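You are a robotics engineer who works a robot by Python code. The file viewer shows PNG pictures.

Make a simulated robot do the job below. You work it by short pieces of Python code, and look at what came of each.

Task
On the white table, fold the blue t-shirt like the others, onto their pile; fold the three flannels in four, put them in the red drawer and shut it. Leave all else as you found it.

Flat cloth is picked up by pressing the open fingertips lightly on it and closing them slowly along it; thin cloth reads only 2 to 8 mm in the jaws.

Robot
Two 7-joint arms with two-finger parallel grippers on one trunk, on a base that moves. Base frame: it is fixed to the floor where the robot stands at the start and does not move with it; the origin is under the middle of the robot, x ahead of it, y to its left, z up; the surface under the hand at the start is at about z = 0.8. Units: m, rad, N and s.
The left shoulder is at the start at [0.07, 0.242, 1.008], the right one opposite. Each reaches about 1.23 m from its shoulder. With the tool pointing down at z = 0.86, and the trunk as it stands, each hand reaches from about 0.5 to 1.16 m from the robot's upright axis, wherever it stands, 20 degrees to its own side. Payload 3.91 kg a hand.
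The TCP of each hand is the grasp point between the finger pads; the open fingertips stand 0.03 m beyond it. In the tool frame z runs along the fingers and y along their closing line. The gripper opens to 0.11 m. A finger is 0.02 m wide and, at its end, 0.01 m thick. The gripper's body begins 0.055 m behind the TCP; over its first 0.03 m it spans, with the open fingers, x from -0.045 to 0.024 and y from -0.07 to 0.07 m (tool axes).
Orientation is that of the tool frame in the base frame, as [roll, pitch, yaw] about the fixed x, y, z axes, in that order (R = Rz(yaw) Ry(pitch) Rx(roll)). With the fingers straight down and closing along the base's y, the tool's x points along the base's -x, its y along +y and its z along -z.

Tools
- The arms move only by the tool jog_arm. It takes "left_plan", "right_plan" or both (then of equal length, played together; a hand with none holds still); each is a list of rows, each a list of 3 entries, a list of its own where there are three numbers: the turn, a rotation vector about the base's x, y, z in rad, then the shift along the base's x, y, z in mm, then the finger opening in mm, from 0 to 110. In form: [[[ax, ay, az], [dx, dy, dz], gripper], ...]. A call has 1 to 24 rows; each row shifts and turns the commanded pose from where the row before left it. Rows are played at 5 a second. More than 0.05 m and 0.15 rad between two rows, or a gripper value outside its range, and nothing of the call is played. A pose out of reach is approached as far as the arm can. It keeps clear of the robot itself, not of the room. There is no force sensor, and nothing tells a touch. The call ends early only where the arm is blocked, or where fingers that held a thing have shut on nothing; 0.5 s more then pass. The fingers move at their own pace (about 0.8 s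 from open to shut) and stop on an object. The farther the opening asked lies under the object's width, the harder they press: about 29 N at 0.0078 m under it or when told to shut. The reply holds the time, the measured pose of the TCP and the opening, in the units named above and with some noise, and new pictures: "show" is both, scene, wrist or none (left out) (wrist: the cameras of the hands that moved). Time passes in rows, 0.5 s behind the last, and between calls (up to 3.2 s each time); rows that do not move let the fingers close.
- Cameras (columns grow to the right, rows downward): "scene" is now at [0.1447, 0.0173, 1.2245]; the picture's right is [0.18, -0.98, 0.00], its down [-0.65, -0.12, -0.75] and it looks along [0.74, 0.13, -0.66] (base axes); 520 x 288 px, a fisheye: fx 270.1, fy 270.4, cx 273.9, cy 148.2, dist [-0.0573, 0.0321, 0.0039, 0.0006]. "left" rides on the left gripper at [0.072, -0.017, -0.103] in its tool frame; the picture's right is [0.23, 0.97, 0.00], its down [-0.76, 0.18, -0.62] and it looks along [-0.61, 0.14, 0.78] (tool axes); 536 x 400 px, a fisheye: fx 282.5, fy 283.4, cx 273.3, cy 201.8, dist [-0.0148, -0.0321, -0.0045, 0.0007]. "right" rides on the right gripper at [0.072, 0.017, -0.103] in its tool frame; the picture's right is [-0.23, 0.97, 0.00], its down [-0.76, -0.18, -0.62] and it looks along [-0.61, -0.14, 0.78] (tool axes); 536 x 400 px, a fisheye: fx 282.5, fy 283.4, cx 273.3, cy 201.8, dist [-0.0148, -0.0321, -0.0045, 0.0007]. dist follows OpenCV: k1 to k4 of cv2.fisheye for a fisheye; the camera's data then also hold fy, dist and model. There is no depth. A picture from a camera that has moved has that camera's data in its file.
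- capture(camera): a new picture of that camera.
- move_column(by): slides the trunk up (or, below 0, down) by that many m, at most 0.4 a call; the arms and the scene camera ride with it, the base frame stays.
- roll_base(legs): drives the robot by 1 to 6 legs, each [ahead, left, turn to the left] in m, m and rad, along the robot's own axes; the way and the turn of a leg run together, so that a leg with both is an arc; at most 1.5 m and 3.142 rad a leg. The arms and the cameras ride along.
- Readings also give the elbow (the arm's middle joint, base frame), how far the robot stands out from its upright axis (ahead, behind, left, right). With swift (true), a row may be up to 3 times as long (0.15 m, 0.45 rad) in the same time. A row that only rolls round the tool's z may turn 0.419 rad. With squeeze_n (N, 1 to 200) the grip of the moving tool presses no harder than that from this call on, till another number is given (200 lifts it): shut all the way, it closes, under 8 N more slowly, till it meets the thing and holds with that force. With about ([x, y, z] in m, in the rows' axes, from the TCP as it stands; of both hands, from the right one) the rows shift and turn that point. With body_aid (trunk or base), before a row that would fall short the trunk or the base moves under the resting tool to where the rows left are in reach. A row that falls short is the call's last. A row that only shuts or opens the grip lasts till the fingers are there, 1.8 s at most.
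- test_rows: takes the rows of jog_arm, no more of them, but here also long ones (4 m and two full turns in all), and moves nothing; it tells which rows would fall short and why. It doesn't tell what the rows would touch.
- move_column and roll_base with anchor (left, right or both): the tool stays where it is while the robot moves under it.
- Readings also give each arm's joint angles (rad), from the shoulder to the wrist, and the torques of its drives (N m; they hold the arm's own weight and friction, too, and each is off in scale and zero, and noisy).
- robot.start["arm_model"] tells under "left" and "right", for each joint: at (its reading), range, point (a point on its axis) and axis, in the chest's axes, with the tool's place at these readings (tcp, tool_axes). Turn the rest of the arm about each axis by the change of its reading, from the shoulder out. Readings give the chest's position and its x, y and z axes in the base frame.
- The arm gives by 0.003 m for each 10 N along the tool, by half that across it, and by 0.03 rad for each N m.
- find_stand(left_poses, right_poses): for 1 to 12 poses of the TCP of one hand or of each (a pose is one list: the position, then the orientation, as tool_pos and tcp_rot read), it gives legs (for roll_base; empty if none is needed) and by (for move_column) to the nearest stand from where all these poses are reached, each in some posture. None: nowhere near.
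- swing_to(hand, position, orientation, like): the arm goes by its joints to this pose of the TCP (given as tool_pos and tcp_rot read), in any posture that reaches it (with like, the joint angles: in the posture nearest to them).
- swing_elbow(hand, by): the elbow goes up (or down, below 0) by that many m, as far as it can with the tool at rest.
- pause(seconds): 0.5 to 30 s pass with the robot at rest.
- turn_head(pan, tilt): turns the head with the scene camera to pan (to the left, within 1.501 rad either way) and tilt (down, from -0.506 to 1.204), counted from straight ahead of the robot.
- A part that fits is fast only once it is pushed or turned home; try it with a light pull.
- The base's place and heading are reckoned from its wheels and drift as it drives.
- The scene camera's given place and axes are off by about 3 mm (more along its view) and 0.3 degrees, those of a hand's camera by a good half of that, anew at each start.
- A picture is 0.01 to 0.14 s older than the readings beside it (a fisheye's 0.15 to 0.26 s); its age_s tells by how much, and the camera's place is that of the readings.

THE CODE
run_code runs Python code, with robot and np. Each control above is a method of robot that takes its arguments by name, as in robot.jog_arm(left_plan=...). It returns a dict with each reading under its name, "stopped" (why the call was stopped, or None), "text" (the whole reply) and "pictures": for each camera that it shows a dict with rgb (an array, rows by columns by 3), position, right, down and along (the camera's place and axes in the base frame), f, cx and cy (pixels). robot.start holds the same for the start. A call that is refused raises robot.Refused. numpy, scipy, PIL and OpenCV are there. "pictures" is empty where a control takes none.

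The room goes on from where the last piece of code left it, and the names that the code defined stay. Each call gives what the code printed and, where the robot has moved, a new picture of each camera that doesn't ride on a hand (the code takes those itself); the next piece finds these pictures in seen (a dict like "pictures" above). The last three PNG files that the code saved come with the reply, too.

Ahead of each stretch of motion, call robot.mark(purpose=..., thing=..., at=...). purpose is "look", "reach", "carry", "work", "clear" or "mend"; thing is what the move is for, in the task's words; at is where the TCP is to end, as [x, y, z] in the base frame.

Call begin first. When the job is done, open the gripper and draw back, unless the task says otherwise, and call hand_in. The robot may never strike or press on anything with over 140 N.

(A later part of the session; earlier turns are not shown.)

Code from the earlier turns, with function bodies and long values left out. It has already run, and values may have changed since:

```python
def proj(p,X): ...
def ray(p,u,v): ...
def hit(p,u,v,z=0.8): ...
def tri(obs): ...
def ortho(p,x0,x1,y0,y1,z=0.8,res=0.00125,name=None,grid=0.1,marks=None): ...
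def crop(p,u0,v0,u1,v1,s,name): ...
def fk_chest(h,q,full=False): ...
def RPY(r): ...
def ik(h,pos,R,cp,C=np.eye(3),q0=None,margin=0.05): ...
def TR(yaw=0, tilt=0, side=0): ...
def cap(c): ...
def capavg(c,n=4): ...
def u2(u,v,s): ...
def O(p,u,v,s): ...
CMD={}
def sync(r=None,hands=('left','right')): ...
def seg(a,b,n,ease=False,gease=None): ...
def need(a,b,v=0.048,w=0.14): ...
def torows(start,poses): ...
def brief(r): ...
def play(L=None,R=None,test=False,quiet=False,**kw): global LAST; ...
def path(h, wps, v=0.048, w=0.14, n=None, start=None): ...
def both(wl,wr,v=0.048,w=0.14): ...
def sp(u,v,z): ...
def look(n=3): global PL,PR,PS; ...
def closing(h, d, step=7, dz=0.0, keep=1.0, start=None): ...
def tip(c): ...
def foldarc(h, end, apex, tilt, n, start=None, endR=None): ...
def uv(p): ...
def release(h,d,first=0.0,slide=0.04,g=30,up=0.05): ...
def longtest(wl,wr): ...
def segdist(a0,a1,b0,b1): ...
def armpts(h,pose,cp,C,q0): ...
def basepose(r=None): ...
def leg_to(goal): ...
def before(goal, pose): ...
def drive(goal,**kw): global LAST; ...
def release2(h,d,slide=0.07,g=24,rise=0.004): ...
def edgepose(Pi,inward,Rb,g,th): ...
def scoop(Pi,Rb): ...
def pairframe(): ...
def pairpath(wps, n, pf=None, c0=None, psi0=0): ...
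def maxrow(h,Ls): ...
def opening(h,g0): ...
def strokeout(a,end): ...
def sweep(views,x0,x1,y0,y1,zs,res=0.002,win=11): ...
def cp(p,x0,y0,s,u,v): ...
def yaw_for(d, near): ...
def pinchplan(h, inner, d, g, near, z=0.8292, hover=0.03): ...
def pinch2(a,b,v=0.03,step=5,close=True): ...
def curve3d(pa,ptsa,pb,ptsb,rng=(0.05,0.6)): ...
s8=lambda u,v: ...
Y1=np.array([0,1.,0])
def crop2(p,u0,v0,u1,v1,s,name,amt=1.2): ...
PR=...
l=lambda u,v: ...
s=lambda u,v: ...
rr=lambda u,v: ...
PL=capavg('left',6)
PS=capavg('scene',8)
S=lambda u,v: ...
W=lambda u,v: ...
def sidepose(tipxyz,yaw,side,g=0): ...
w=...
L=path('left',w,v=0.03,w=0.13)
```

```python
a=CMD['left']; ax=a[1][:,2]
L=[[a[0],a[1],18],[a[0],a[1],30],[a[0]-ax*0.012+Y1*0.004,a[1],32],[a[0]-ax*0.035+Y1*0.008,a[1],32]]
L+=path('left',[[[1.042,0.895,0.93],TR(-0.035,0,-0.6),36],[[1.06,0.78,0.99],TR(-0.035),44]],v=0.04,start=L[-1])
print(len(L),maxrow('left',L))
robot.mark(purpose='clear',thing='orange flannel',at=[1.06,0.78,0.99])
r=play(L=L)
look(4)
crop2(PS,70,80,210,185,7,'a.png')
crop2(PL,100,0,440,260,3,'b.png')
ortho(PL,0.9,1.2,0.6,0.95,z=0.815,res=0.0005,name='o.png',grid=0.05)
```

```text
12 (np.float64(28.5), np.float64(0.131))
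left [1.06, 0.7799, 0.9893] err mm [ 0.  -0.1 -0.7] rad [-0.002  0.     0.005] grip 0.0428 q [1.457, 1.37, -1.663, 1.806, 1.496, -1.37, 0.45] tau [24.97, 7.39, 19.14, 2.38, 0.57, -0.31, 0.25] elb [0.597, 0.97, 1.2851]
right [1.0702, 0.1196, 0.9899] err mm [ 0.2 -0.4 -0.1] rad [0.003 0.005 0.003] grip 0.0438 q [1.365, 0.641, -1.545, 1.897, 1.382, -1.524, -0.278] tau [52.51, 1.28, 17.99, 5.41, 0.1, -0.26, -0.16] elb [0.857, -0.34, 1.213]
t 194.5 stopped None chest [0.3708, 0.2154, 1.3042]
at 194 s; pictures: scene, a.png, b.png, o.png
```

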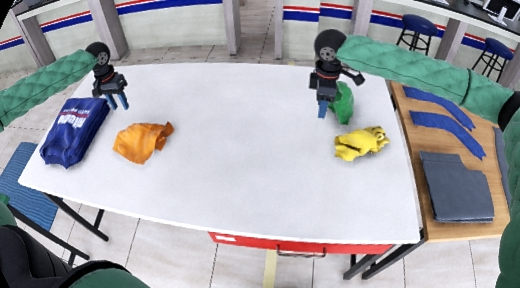

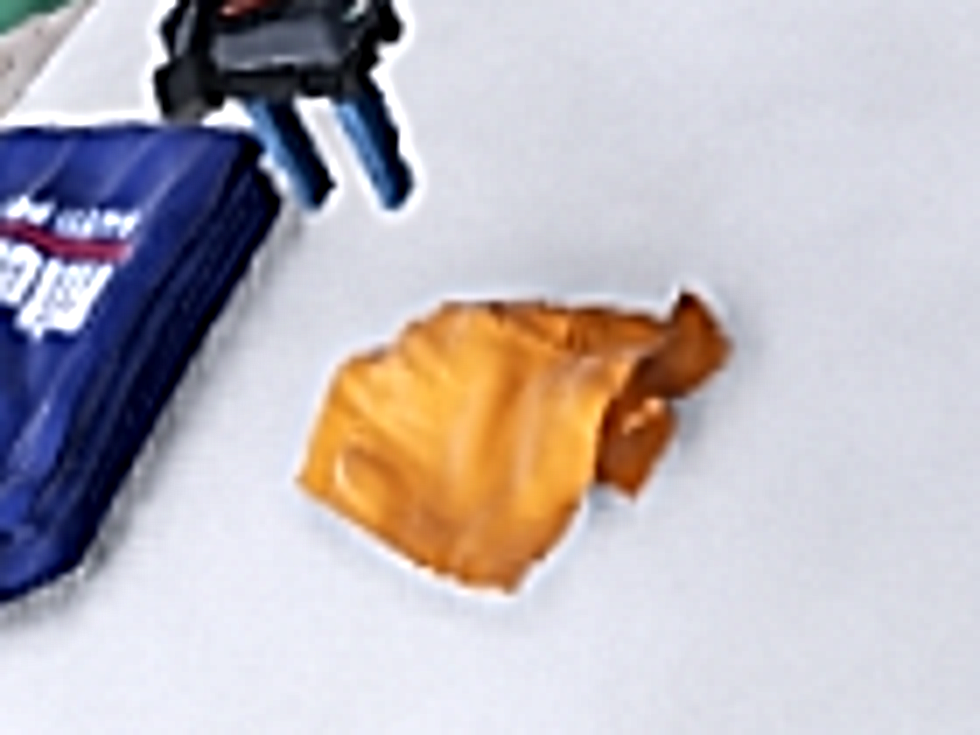

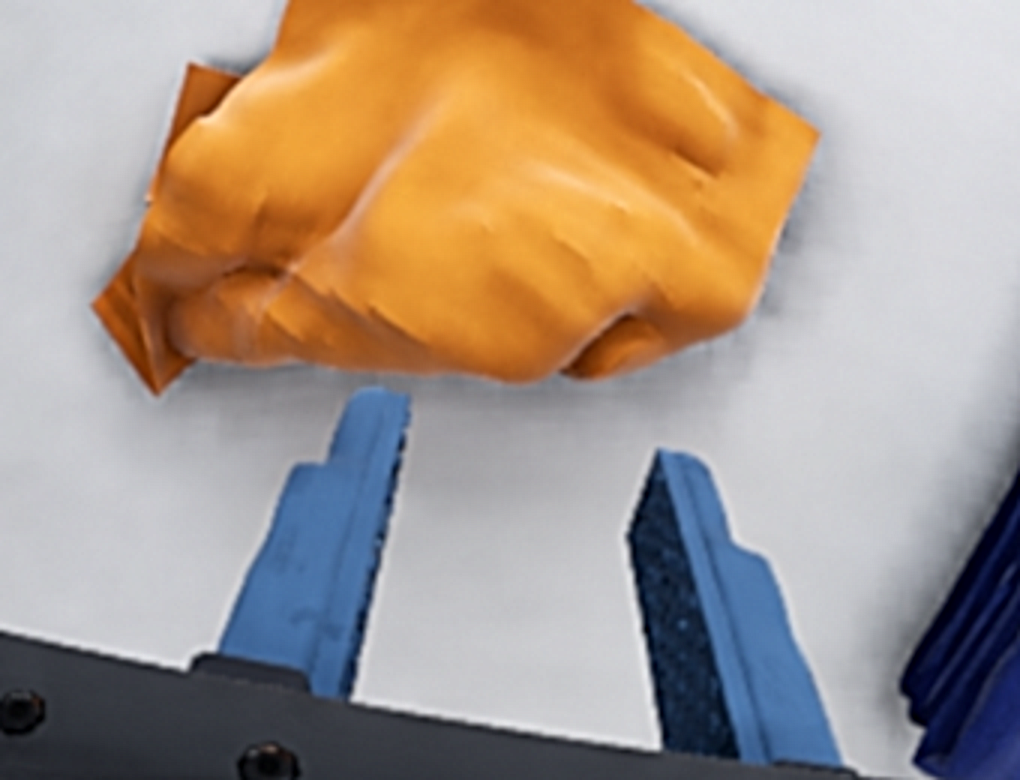

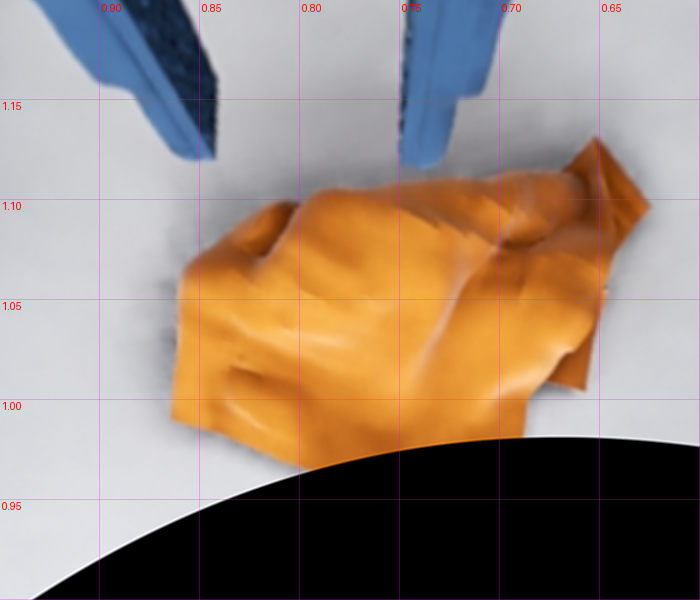

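```python
PS=capavg('scene',12);PL=capavg('left',8)
PS8,PL8=PS,PL
crop2(PS,105,112,180,172,14,'a.png',amt=1.0)
crop2(PL,110,0,260,150,7,'b.png')
S=lambda u,v:cp(PS,70,80,7,u,v); W=lambda u,v:cp(PL,100,0,3,u,v)
for nm,a,b in [('C',S(635,495),W(190,63)),('G1',S(690,292),W(158,394)),('G2',S(732,348),W(92,305)),('loop',S(298,480),W(820,133)),('dome',S(612,395),W(198,120))]:
    X,e=tri([a,b]); print(nm,X.round(3),e)
print(hit(*S(515,592),z=0.803))
for h in ['left','right']: print([np.round(j['range'],2).tolist() for j in robot.start['arm_model'][h]['joints']] if 'joints' in robot.start['arm_model'][h] else robot.start['arm_model'][h])
```

```text
C [1.007 0.653 0.804] [array([-0.3,  0.3]), array([-1.1,  1.2])]
G1 [1.128 0.656 0.823] [array([-0.1,  0.4]), array([-0.7,  1.3])]
G2 [1.099 0.624 0.813] [array([-0.2,  0.3]), array([-0.6,  1.1])]
loop [0.992 0.862 0.819] [array([-0.4,  0.1]), array([-1.8,  0.5])]
dome [1.03  0.667 0.843] [array([-1.8,  2.3]), array([-7.5,  8.7])]
[0.94536146 0.70176404 0.803     ]
{'at': [1.84481, 1.26048, -1.66435, 1.79891, 1.68389, -1.71025, 0.54123], 'range': [[-1.15192, 2.96706], [-0.40143, 2.56563], [-2.56563, 2.56563], [0.03491, 2.51327], [-2.86234, 2.86234], [-2.00713, 2.00713], [-3.00197, 3.00197]], 'point': [[0.0605, 0.1538, 0.0016], [0.0605, 0.2404, 0.0018], [0.108, 0.3949, 0.016], [0.2537, 0.744, 0.0556], [0.4073, 0.6941, 0.0842], [0.6944, 0.5204, 0.1354], [0.6954, 0.5207, 0.0804]], 'axis': [[0.0, -1.0, -0.0021], [-0.2797, -0.002, 0.9601], [-0.2931, -0.9521, -0.0874], [0.1931, 0.0305, -0.9807], [-0.8458, 0.5117, -0.1506], [-0.5159, -0.8566, -0.0132], [-0.0169, -0.0052, 0.9998]], 'slides': [False, False, False, False, False, False, False], 'tcp': [0.6976, 0.5214, -0.0546], 'tool_axes': [[-0.9999, 0.001, -0.0169], [0.0009, 1.0, 0.0052], [0.0169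, 0.0052, -0.9998]]}
{'at': [1.59349, 0.67998, -1.46485, 1.56312, 1.58144, -1.68494, 0.88418], 'range': [[-1.15192, 2.96706], [-0.40143, 2.56563], [-2.56563, 2.56563], [0.03491, 2.51327], [-2.86234, 2.86234], [-2.00713, 2.00713], [-3.00197, 3.00197]], 'point': [[0.0605, -0.158, 0.001], [0.0605, -0.2446, 0.0008], [0.1865, -0.3466, 0.0047], [0.5038, -0.556, 0.0184], [0.6327, -0.4568, 0.0396], [0.8457, -0.1961, 0.0829], [0.8467, -0.1959, 0.028]], 'axis': [[0.0, -1.0, -0.0021], [0.0322, 0.0021, -0.9995], [0.7772, -0.6288, 0.0237], [-0.0985, -0.0843, 0.9916], [0.6274, 0.7682, 0.1276], [0.7734, -0.6338, 0.0122], [0.0182, 0.003, -0.9998]], 'slides': [False, False, False, False, False, False, False], 'tcp': [0.8492, -0.1955, -0.107], 'tool_axes': [[-0.9998, -0.0002, -0.0182], [-0.0003, 1.0, 0.003], [0.0182, 0.003, -0.9998]]}
at 194 s; pictures: a.png, b.png
```

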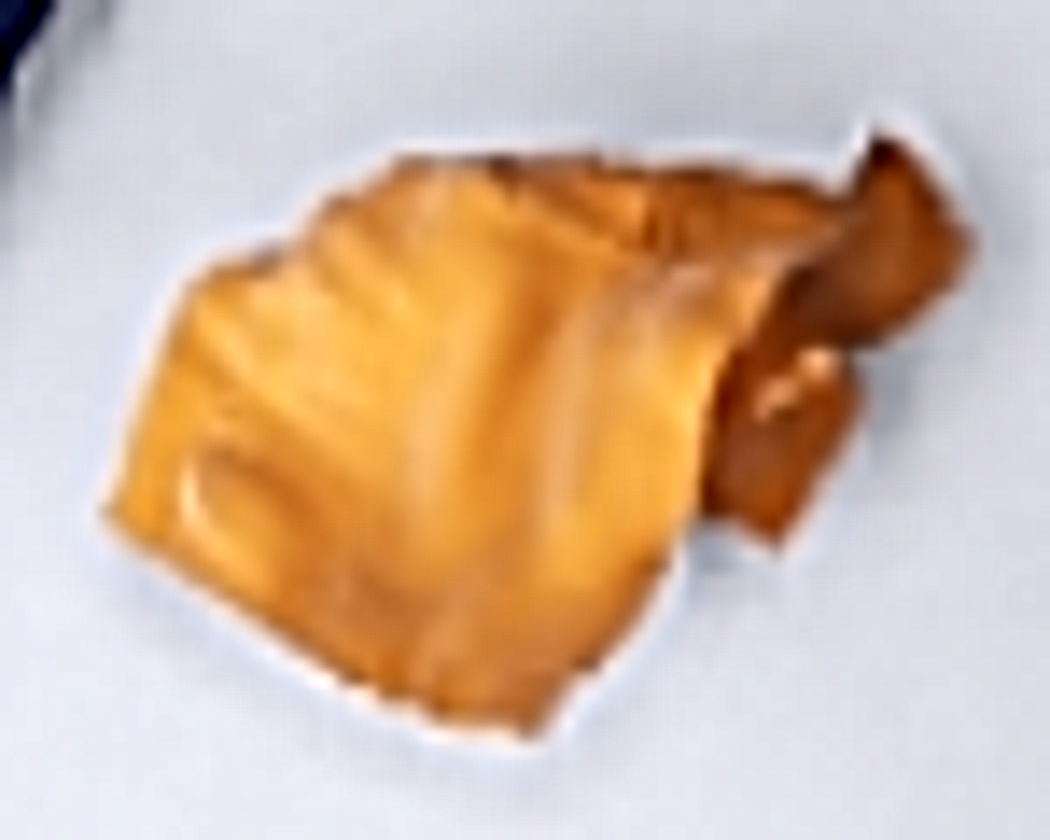

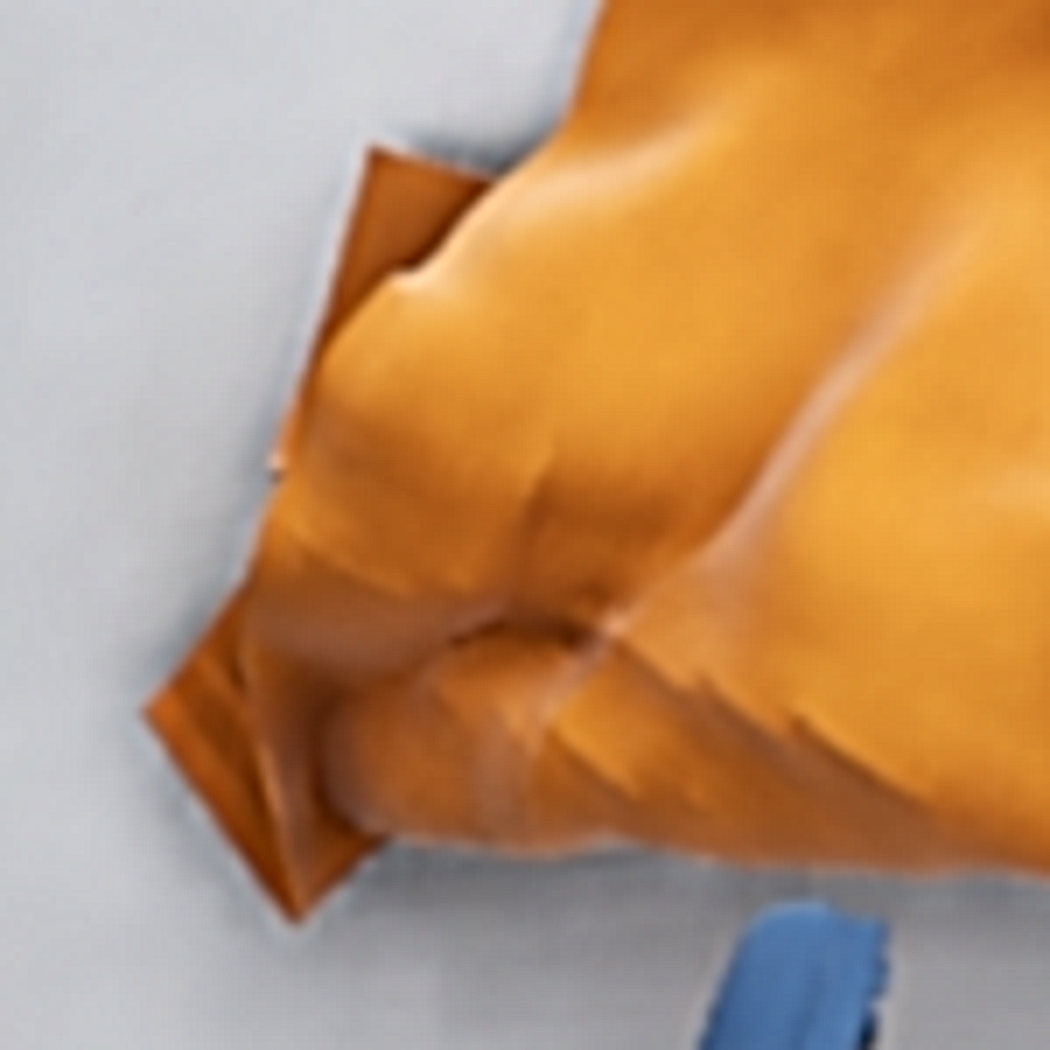

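```python
def tp(tipxyz,R_,g=0): return [np.array(tipxyz,float)-0.03*R_[:,2],R_,g]
Rc=TR(-np.pi/2,-0.6)
print(Rc[:,2],Rc[:,0])
w=[tp([1.028,0.615,0.875],Rc,40)]
L=path('left',w)
print(len(L),maxrow('left',L)); play(L=L,test=True)
longtest(w+[tp([1.028,0.675,0.806],Rc,40)],None)
robot.mark(purpose='mend',thing='orange flannel',at=tp([1.028,0.675,0.806],Rc,40)[0].tolist())
r=play(L=L)
look(4)
ortho(PL,0.9,1.2,0.55,0.9,z=0.803,res=0.0004,name='o.png',grid=0.05)
crop(PL,0,0,536,400,2,'l.png')
```

```text
[-0.          0.56464247 -0.82533561] [-0.          0.82533561  0.56464247]
14 (np.float64(16.3), np.float64(0.129))
every row is in reach
every row is in reach
left [1.028, 0.5984, 0.8986] err mm [ 0.   0.3 -1.2] rad [ 0.     0.005 -0.002] grip 0.0396 q [1.464, 1.002, -1.93, 1.99, 1.042, -1.724, -0.459] tau [34.23, 5.19, 16.48, 4.02, 0.24, -0.72, 0.11] elb [0.769, 0.878, 1.257]
right [1.0702, 0.1195, 0.99] err mm [ 0.2 -0.5  0. ] rad [0.003 0.003 0.003] grip 0.0438 q [1.367, 0.639, -1.545, 1.899, 1.382, -1.527, -0.274] tau [52.24, 1.73, 16.79, 4.94, 0.11, -0.33, -0.14] elb [0.857, -0.34, 1.213]
t 197.7 stopped None chest [0.3717, 0.214, 1.3036]
at 198 s; pictures: scene, s.png, o.png, l.png
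```

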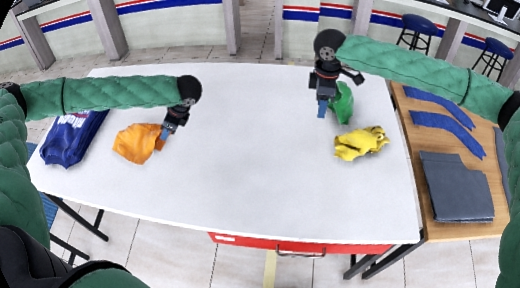

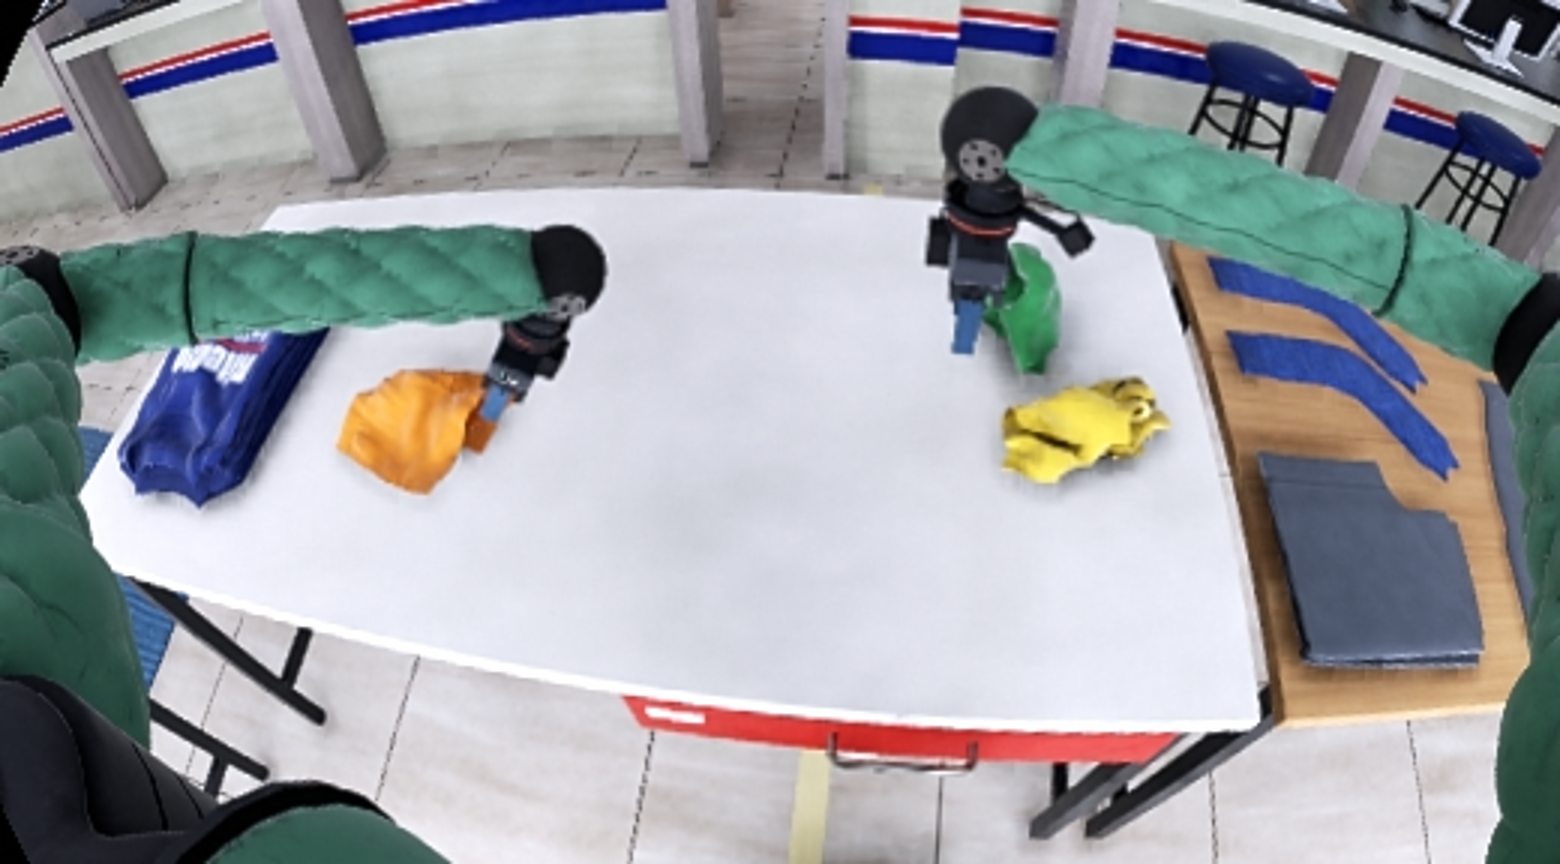

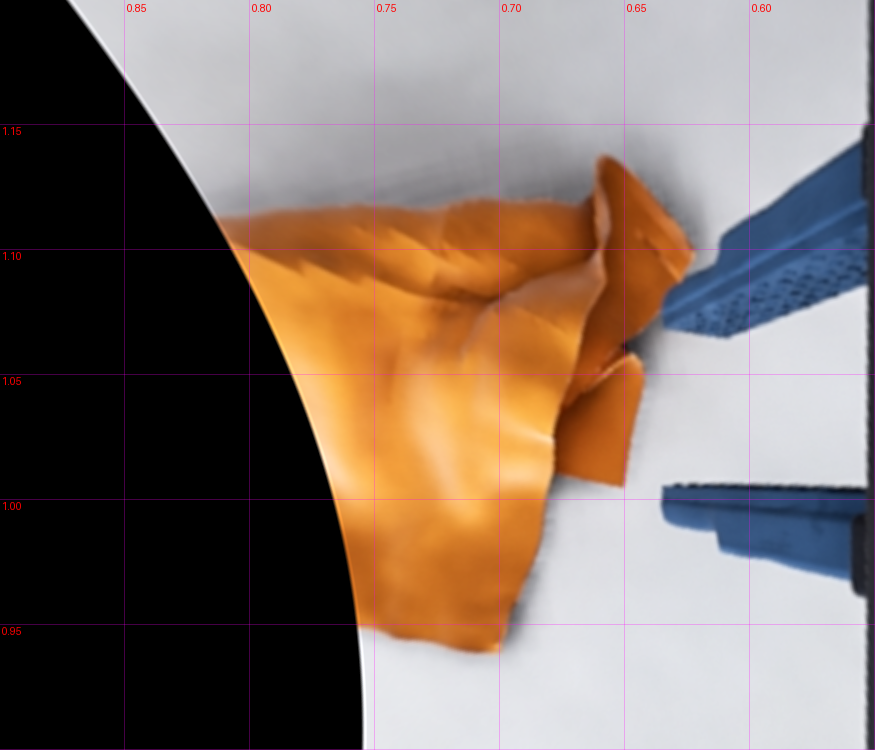

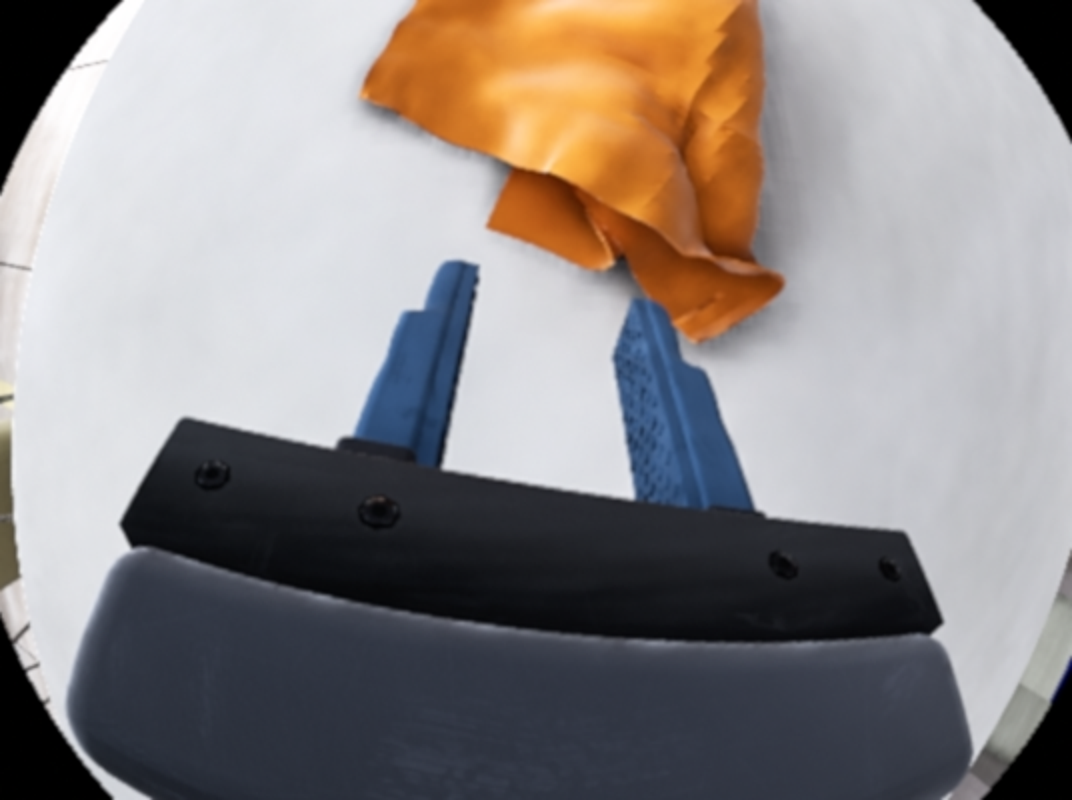

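```python
goal=tp([1.0275,0.669,0.8030],Rc,35)
L=path('left',[tp([1.0275,0.662,0.822],Rc,35),goal],v=0.025)
L=L[:-1]+seg(L[-2],L[-1],2)
L=L+[L[-1]]+closing('left',[1,0,0],step=5,keep=1,start=L[-1])
print(len(L),maxrow('left',L))
r=play(L=L)
look(3)
crop2(PL,140,20,420,260,4,'b.png')
```

```text
14 (np.float64(20.5), np.float64(0.0))
left [1.0428, 0.6509, 0.8318] err mm [-0.2 -1.2  4. ] rad [ 0.002 -0.    -0.004] grip 0.002 q [1.4, 1.016, -1.972, 1.868, 0.967, -1.595, -0.518] tau [26.71, 5.94, 11.79, 1.36, 0.64, 0.68, 0.12] elb [0.759, 0.883, 1.237]
right [1.0699, 0.1194, 0.9901] err mm [-0.1 -0.6  0.1] rad [0.003 0.003 0.003] grip 0.0438 q [1.367, 0.637, -1.545, 1.894, 1.382, -1.525, -0.278] tau [52.13, 1.93, 17.79, 4.5, 0.08, -0.32, -0.25] elb [0.858, -0.339, 1.213]
t 200.6 stopped None chest [0.3695, 0.2134, 1.3041]
at 201 s; pictures: scene, r.png, s.png, b.png
```

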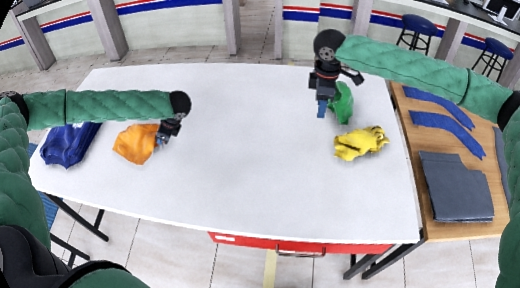

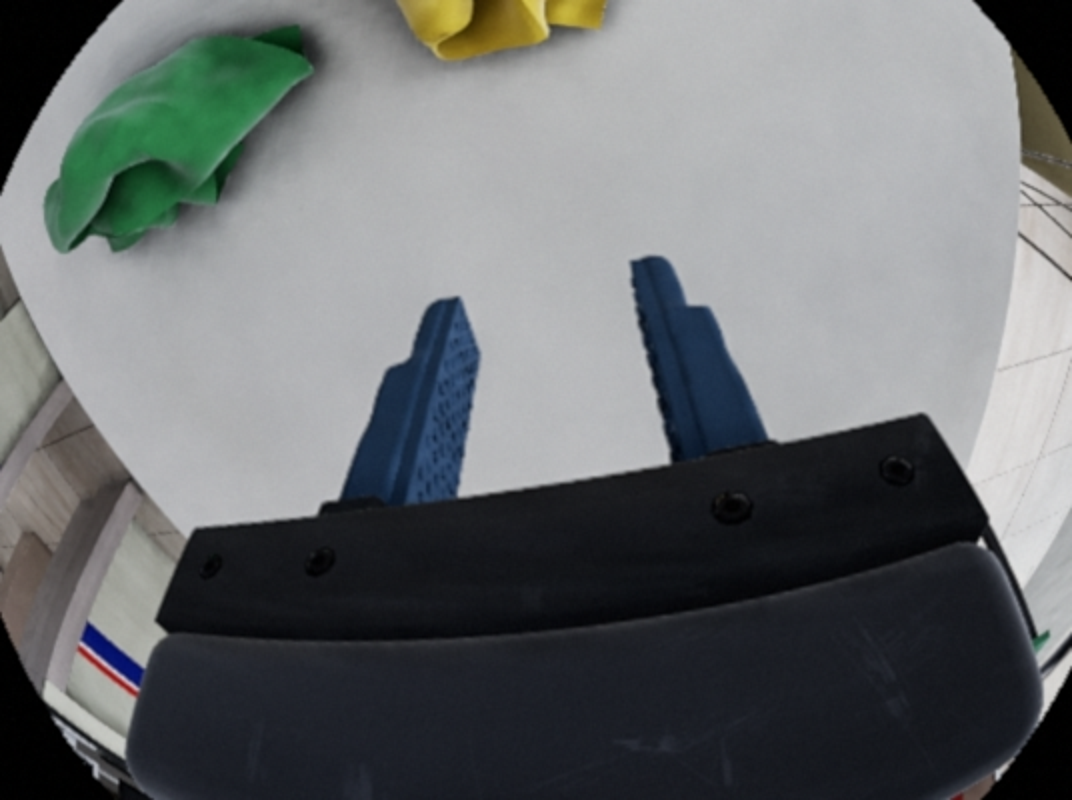

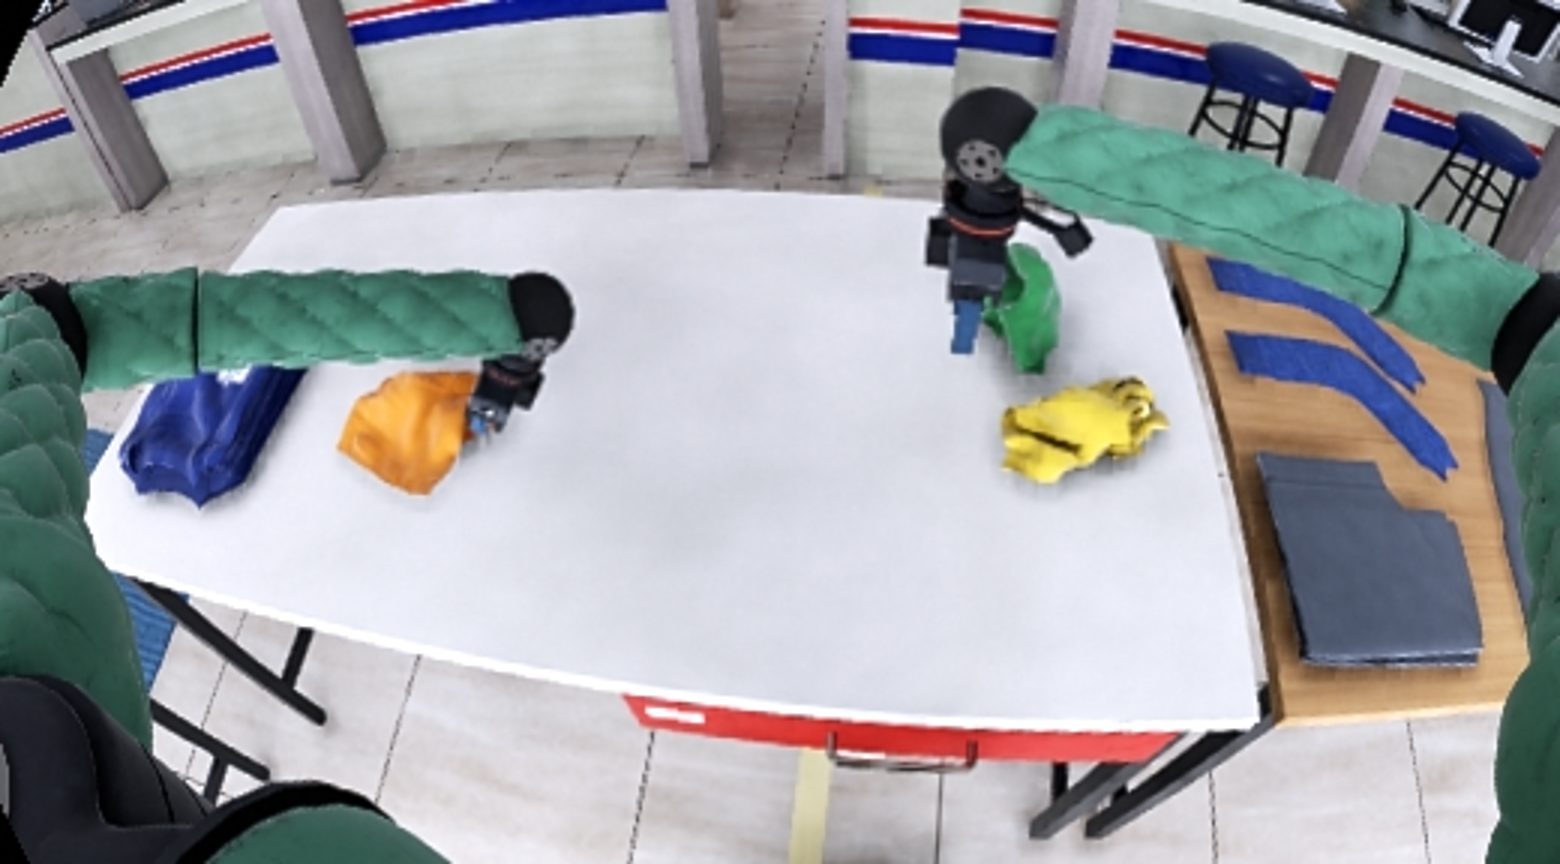

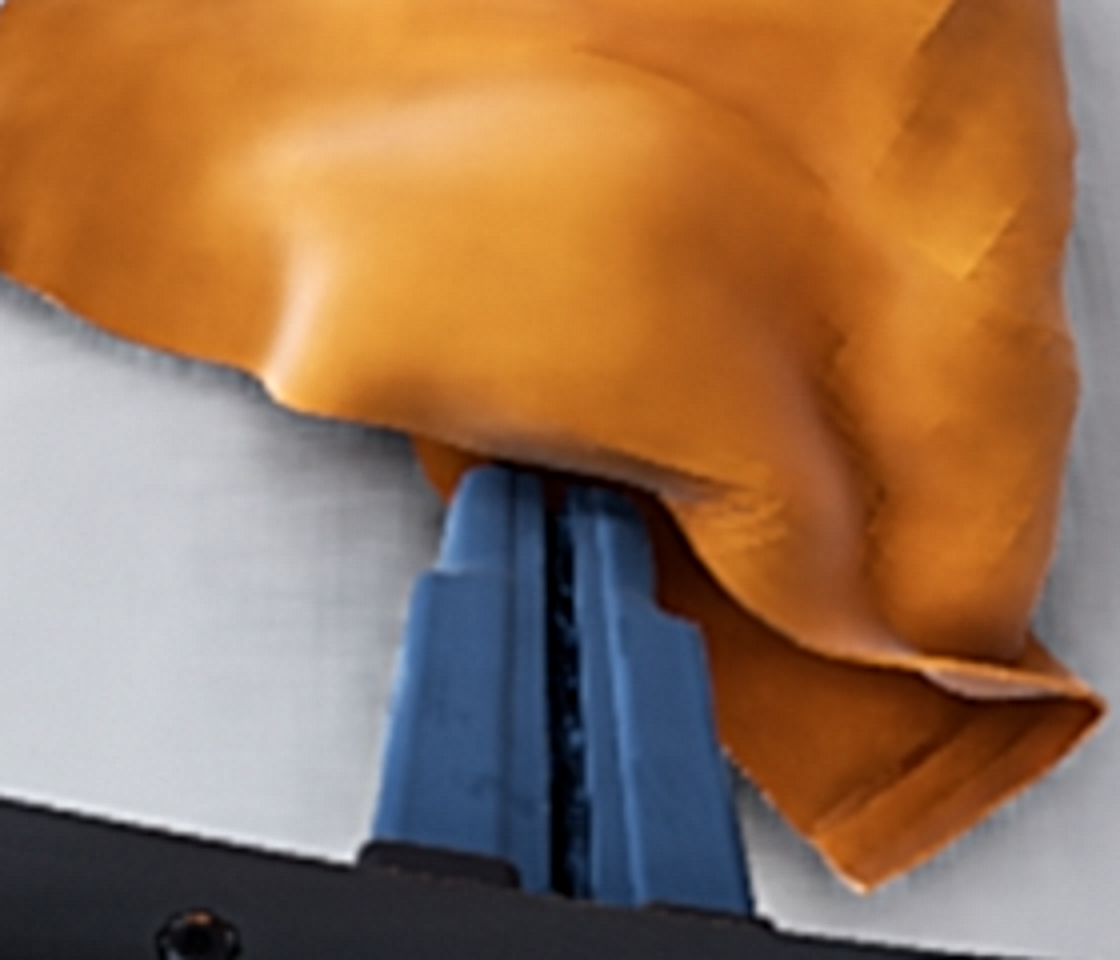

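```python
a=CMD['left']
L=seg(a,[a[0]+np.array([0,-0.012,0.012]),a[1],0],2)
L+=path('left',[tp([1.04,0.60,0.87],Rc),tp([1.02,0.52,1.0],TR(-np.pi/2,-0.2)),tp([1.0,0.45,1.16],TR(-np.pi/2,0.2))],v=0.035,start=L[-1])
print(len(L),maxrow('left',L)); play(L=L,test=True)
robot.mark(purpose='work',thing='orange flannel',at=L[-1][0].tolist())
r=play(L=L)
look(3)
```

```text
15 (np.float64(34.3), np.float64(0.09))
every row is in reach
left [1.0001, 0.4557, 1.1887] err mm [ 0.1 -0.3 -0.7] rad [ 0.005 -0.002 -0.003] grip 0.002 q [1.667, 1.117, -1.513, 2.159, 1.768, -1.491, -0.49] tau [30.96, -1.66, 18.42, -0.84, 0.75, -0.13, 0.11] elb [0.723, 0.913, 1.329]
right [1.0701, 0.1194, 0.9901] err mm [ 0.1 -0.6  0.1] rad [0.003 0.003 0.003] grip 0.0438 q [1.374, 0.639, -1.548, 1.899, 1.388, -1.525, -0.276] tau [51.13, 1.18, 18.94, 4.59, 0.31, -0.19, -0.2] elb [0.858, -0.34, 1.213]
t 204.1 stopped None chest [0.3709, 0.2143, 1.3006]
at 205 s; pictures: scene, l.png, r.png, s.png
```

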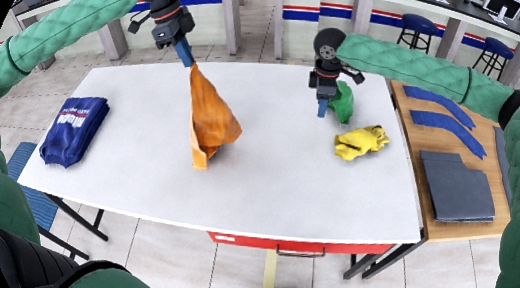

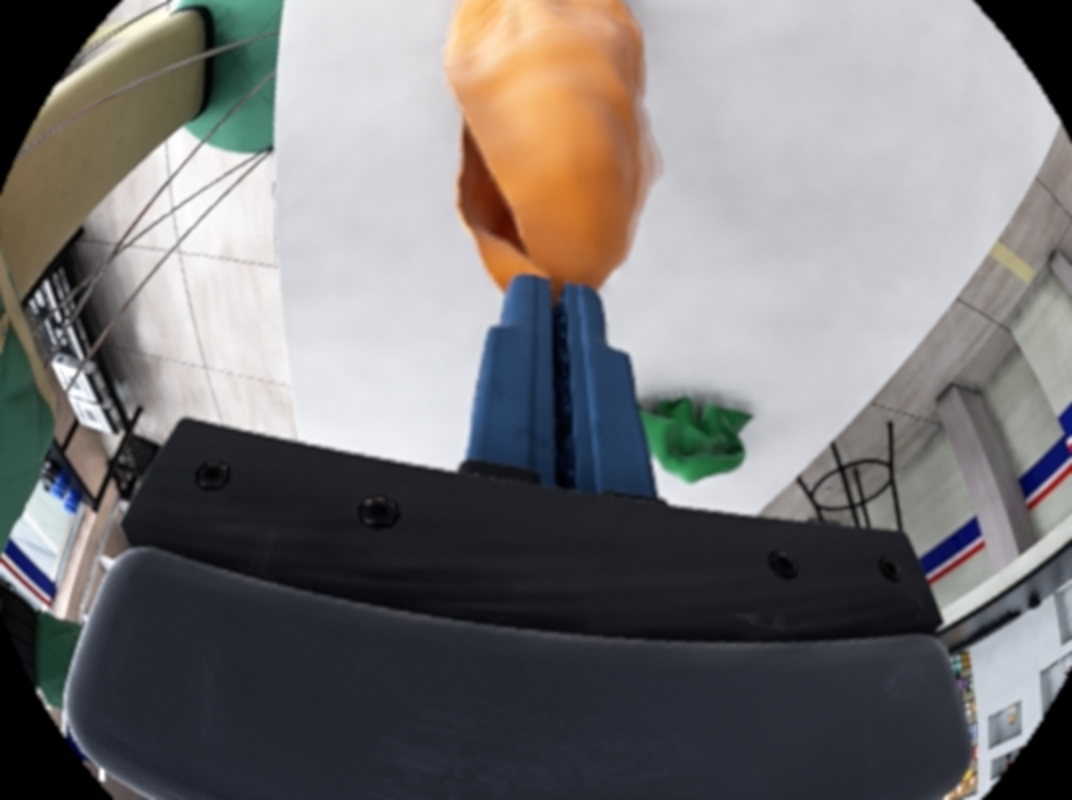

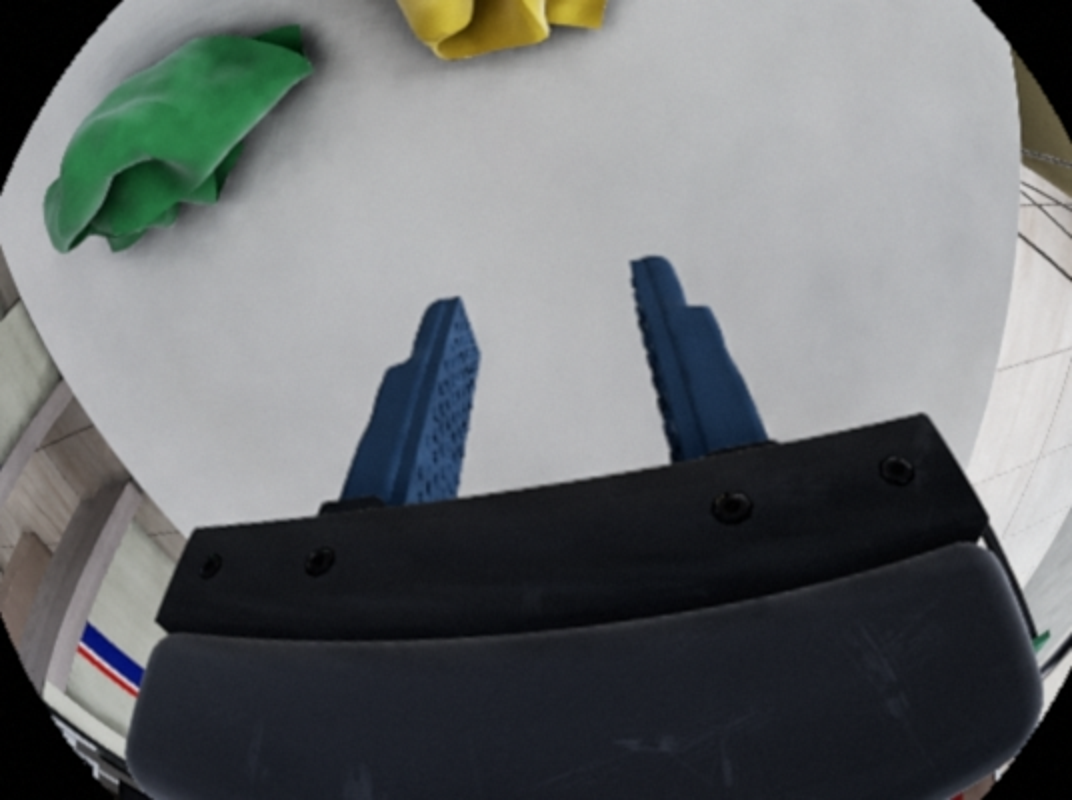

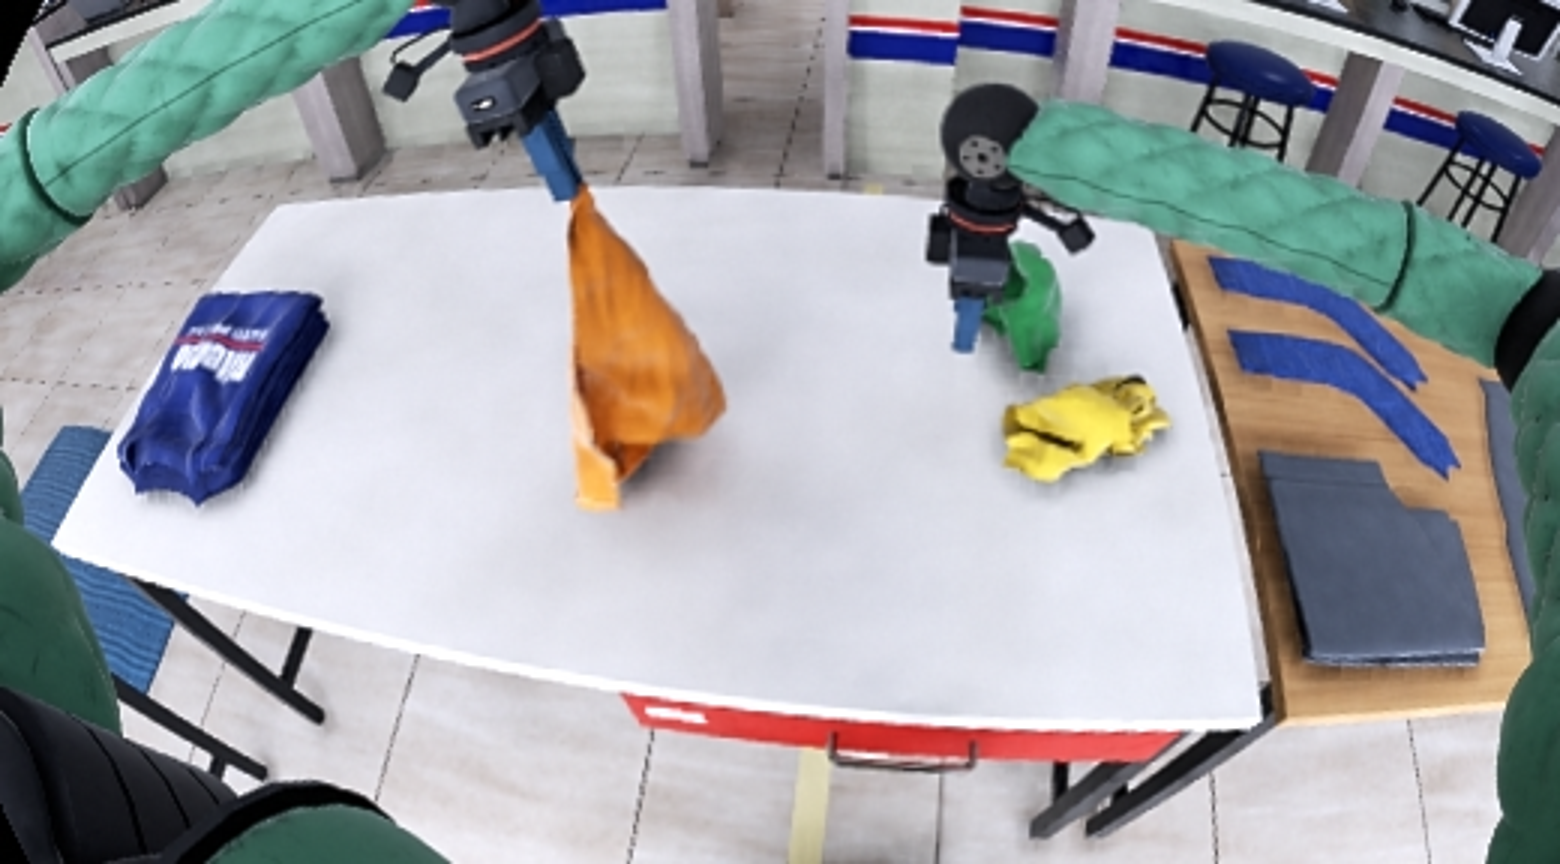

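```python
PS=capavg('scene',10);PL=capavg('left',5)
crop2(PS,170,55,260,180,8,'a.png',amt=1.0)
crop2(PL,190,0,370,180,5,'b.png')
print(PS['position'])
```

```text
[0.4984 0.2179 1.5033]
at 207 s; pictures: a.png, b.png
```

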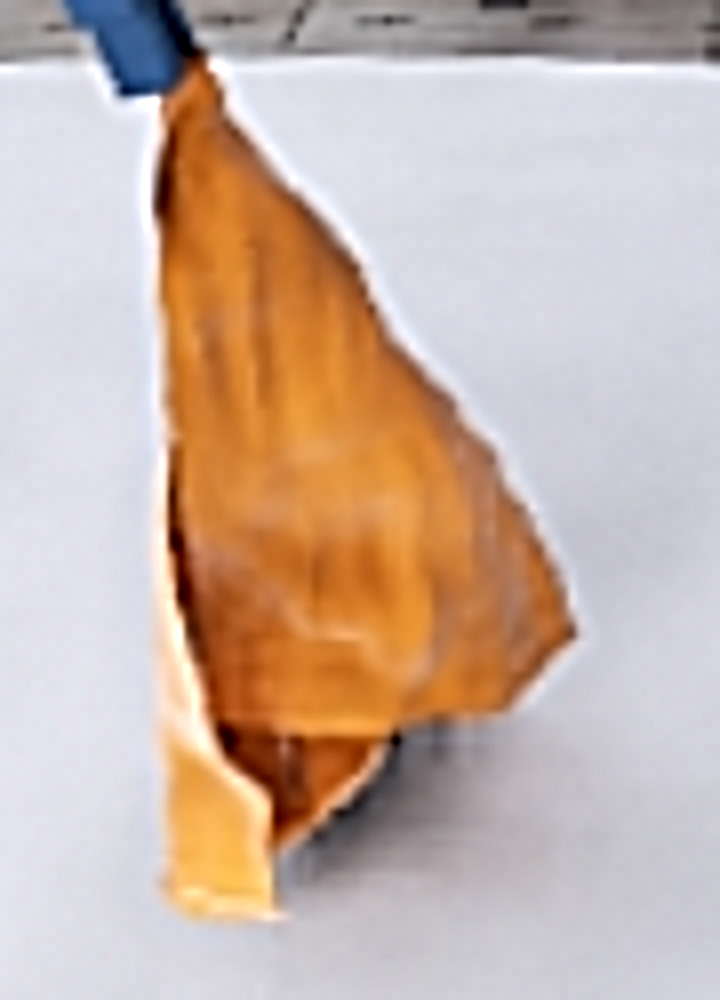

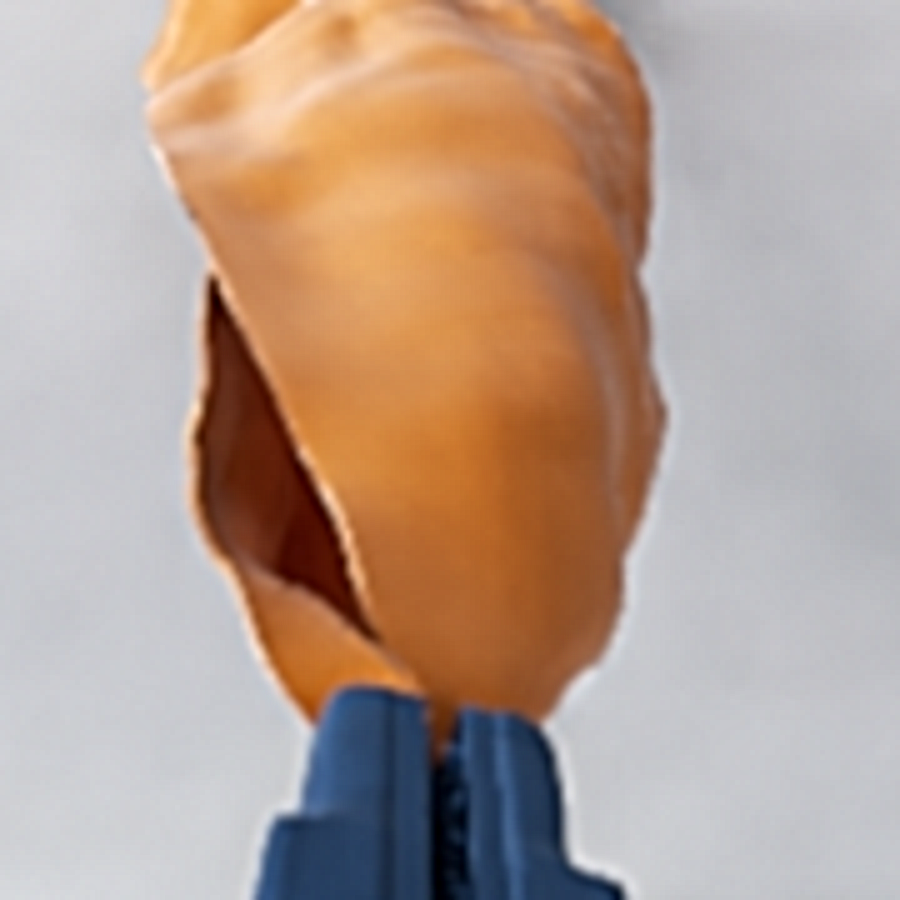

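```python
wl=[tp([1.06,0.41,1.30],TR(-np.pi/2,0.25))]
wr=[tp([0.96,0.24,0.985],TR(1.3,1.15),50)]
L,R=both(wl,wr)
print(len(L),maxrow('left',L),maxrow('right',R)); play(L=L,R=R,test=True)
robot.mark(purpose='reach',thing='orange flannel',at=wr[0][0].tolist())
r=play(L=L,R=R)
```

```text
10 (np.float64(17.3), np.float64(0.006)) (np.float64(16.6), np.float64(0.129))
every row is in reach
left [1.0602, 0.4169, 1.3275] err mm [ 0.2 -0.5 -1.6] rad [-0.003 -0.    -0.004] grip 0.002 q [1.778, 0.967, -1.414, 1.951, 1.923, -1.604, -0.499] tau [35.49, -2.63, 18.27, -2.04, 0.68, 0.03, 0.19] elb [0.781, 0.865, 1.383]
right [0.9521, 0.2125, 0.9971] err mm [-0.6 -1.1 -0.2] rad [-0.     0.002  0.004] grip 0.0498 q [0.866, 0.834, -1.276, 2.211, 1.15, -0.492, -0.108] tau [37.51, 11.21, 14.41, 10.0, 0.09, 0.61, -0.1] elb [0.711, -0.419, 1.063]
t 210.5 stopped None chest [0.3701, 0.2132, 1.3067]
at 211 s; pictures: scene
```

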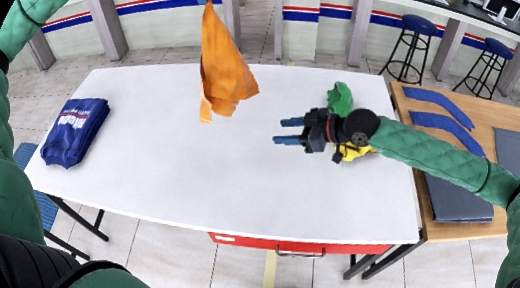

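```python
look(5)
crop2(PS,160,20,290,170,7,'a.png',amt=1.0)
crop(PR,0,0,536,400,2,'r.png')
```

```text
at 213 s; pictures: s.png, a.png, r.png
```

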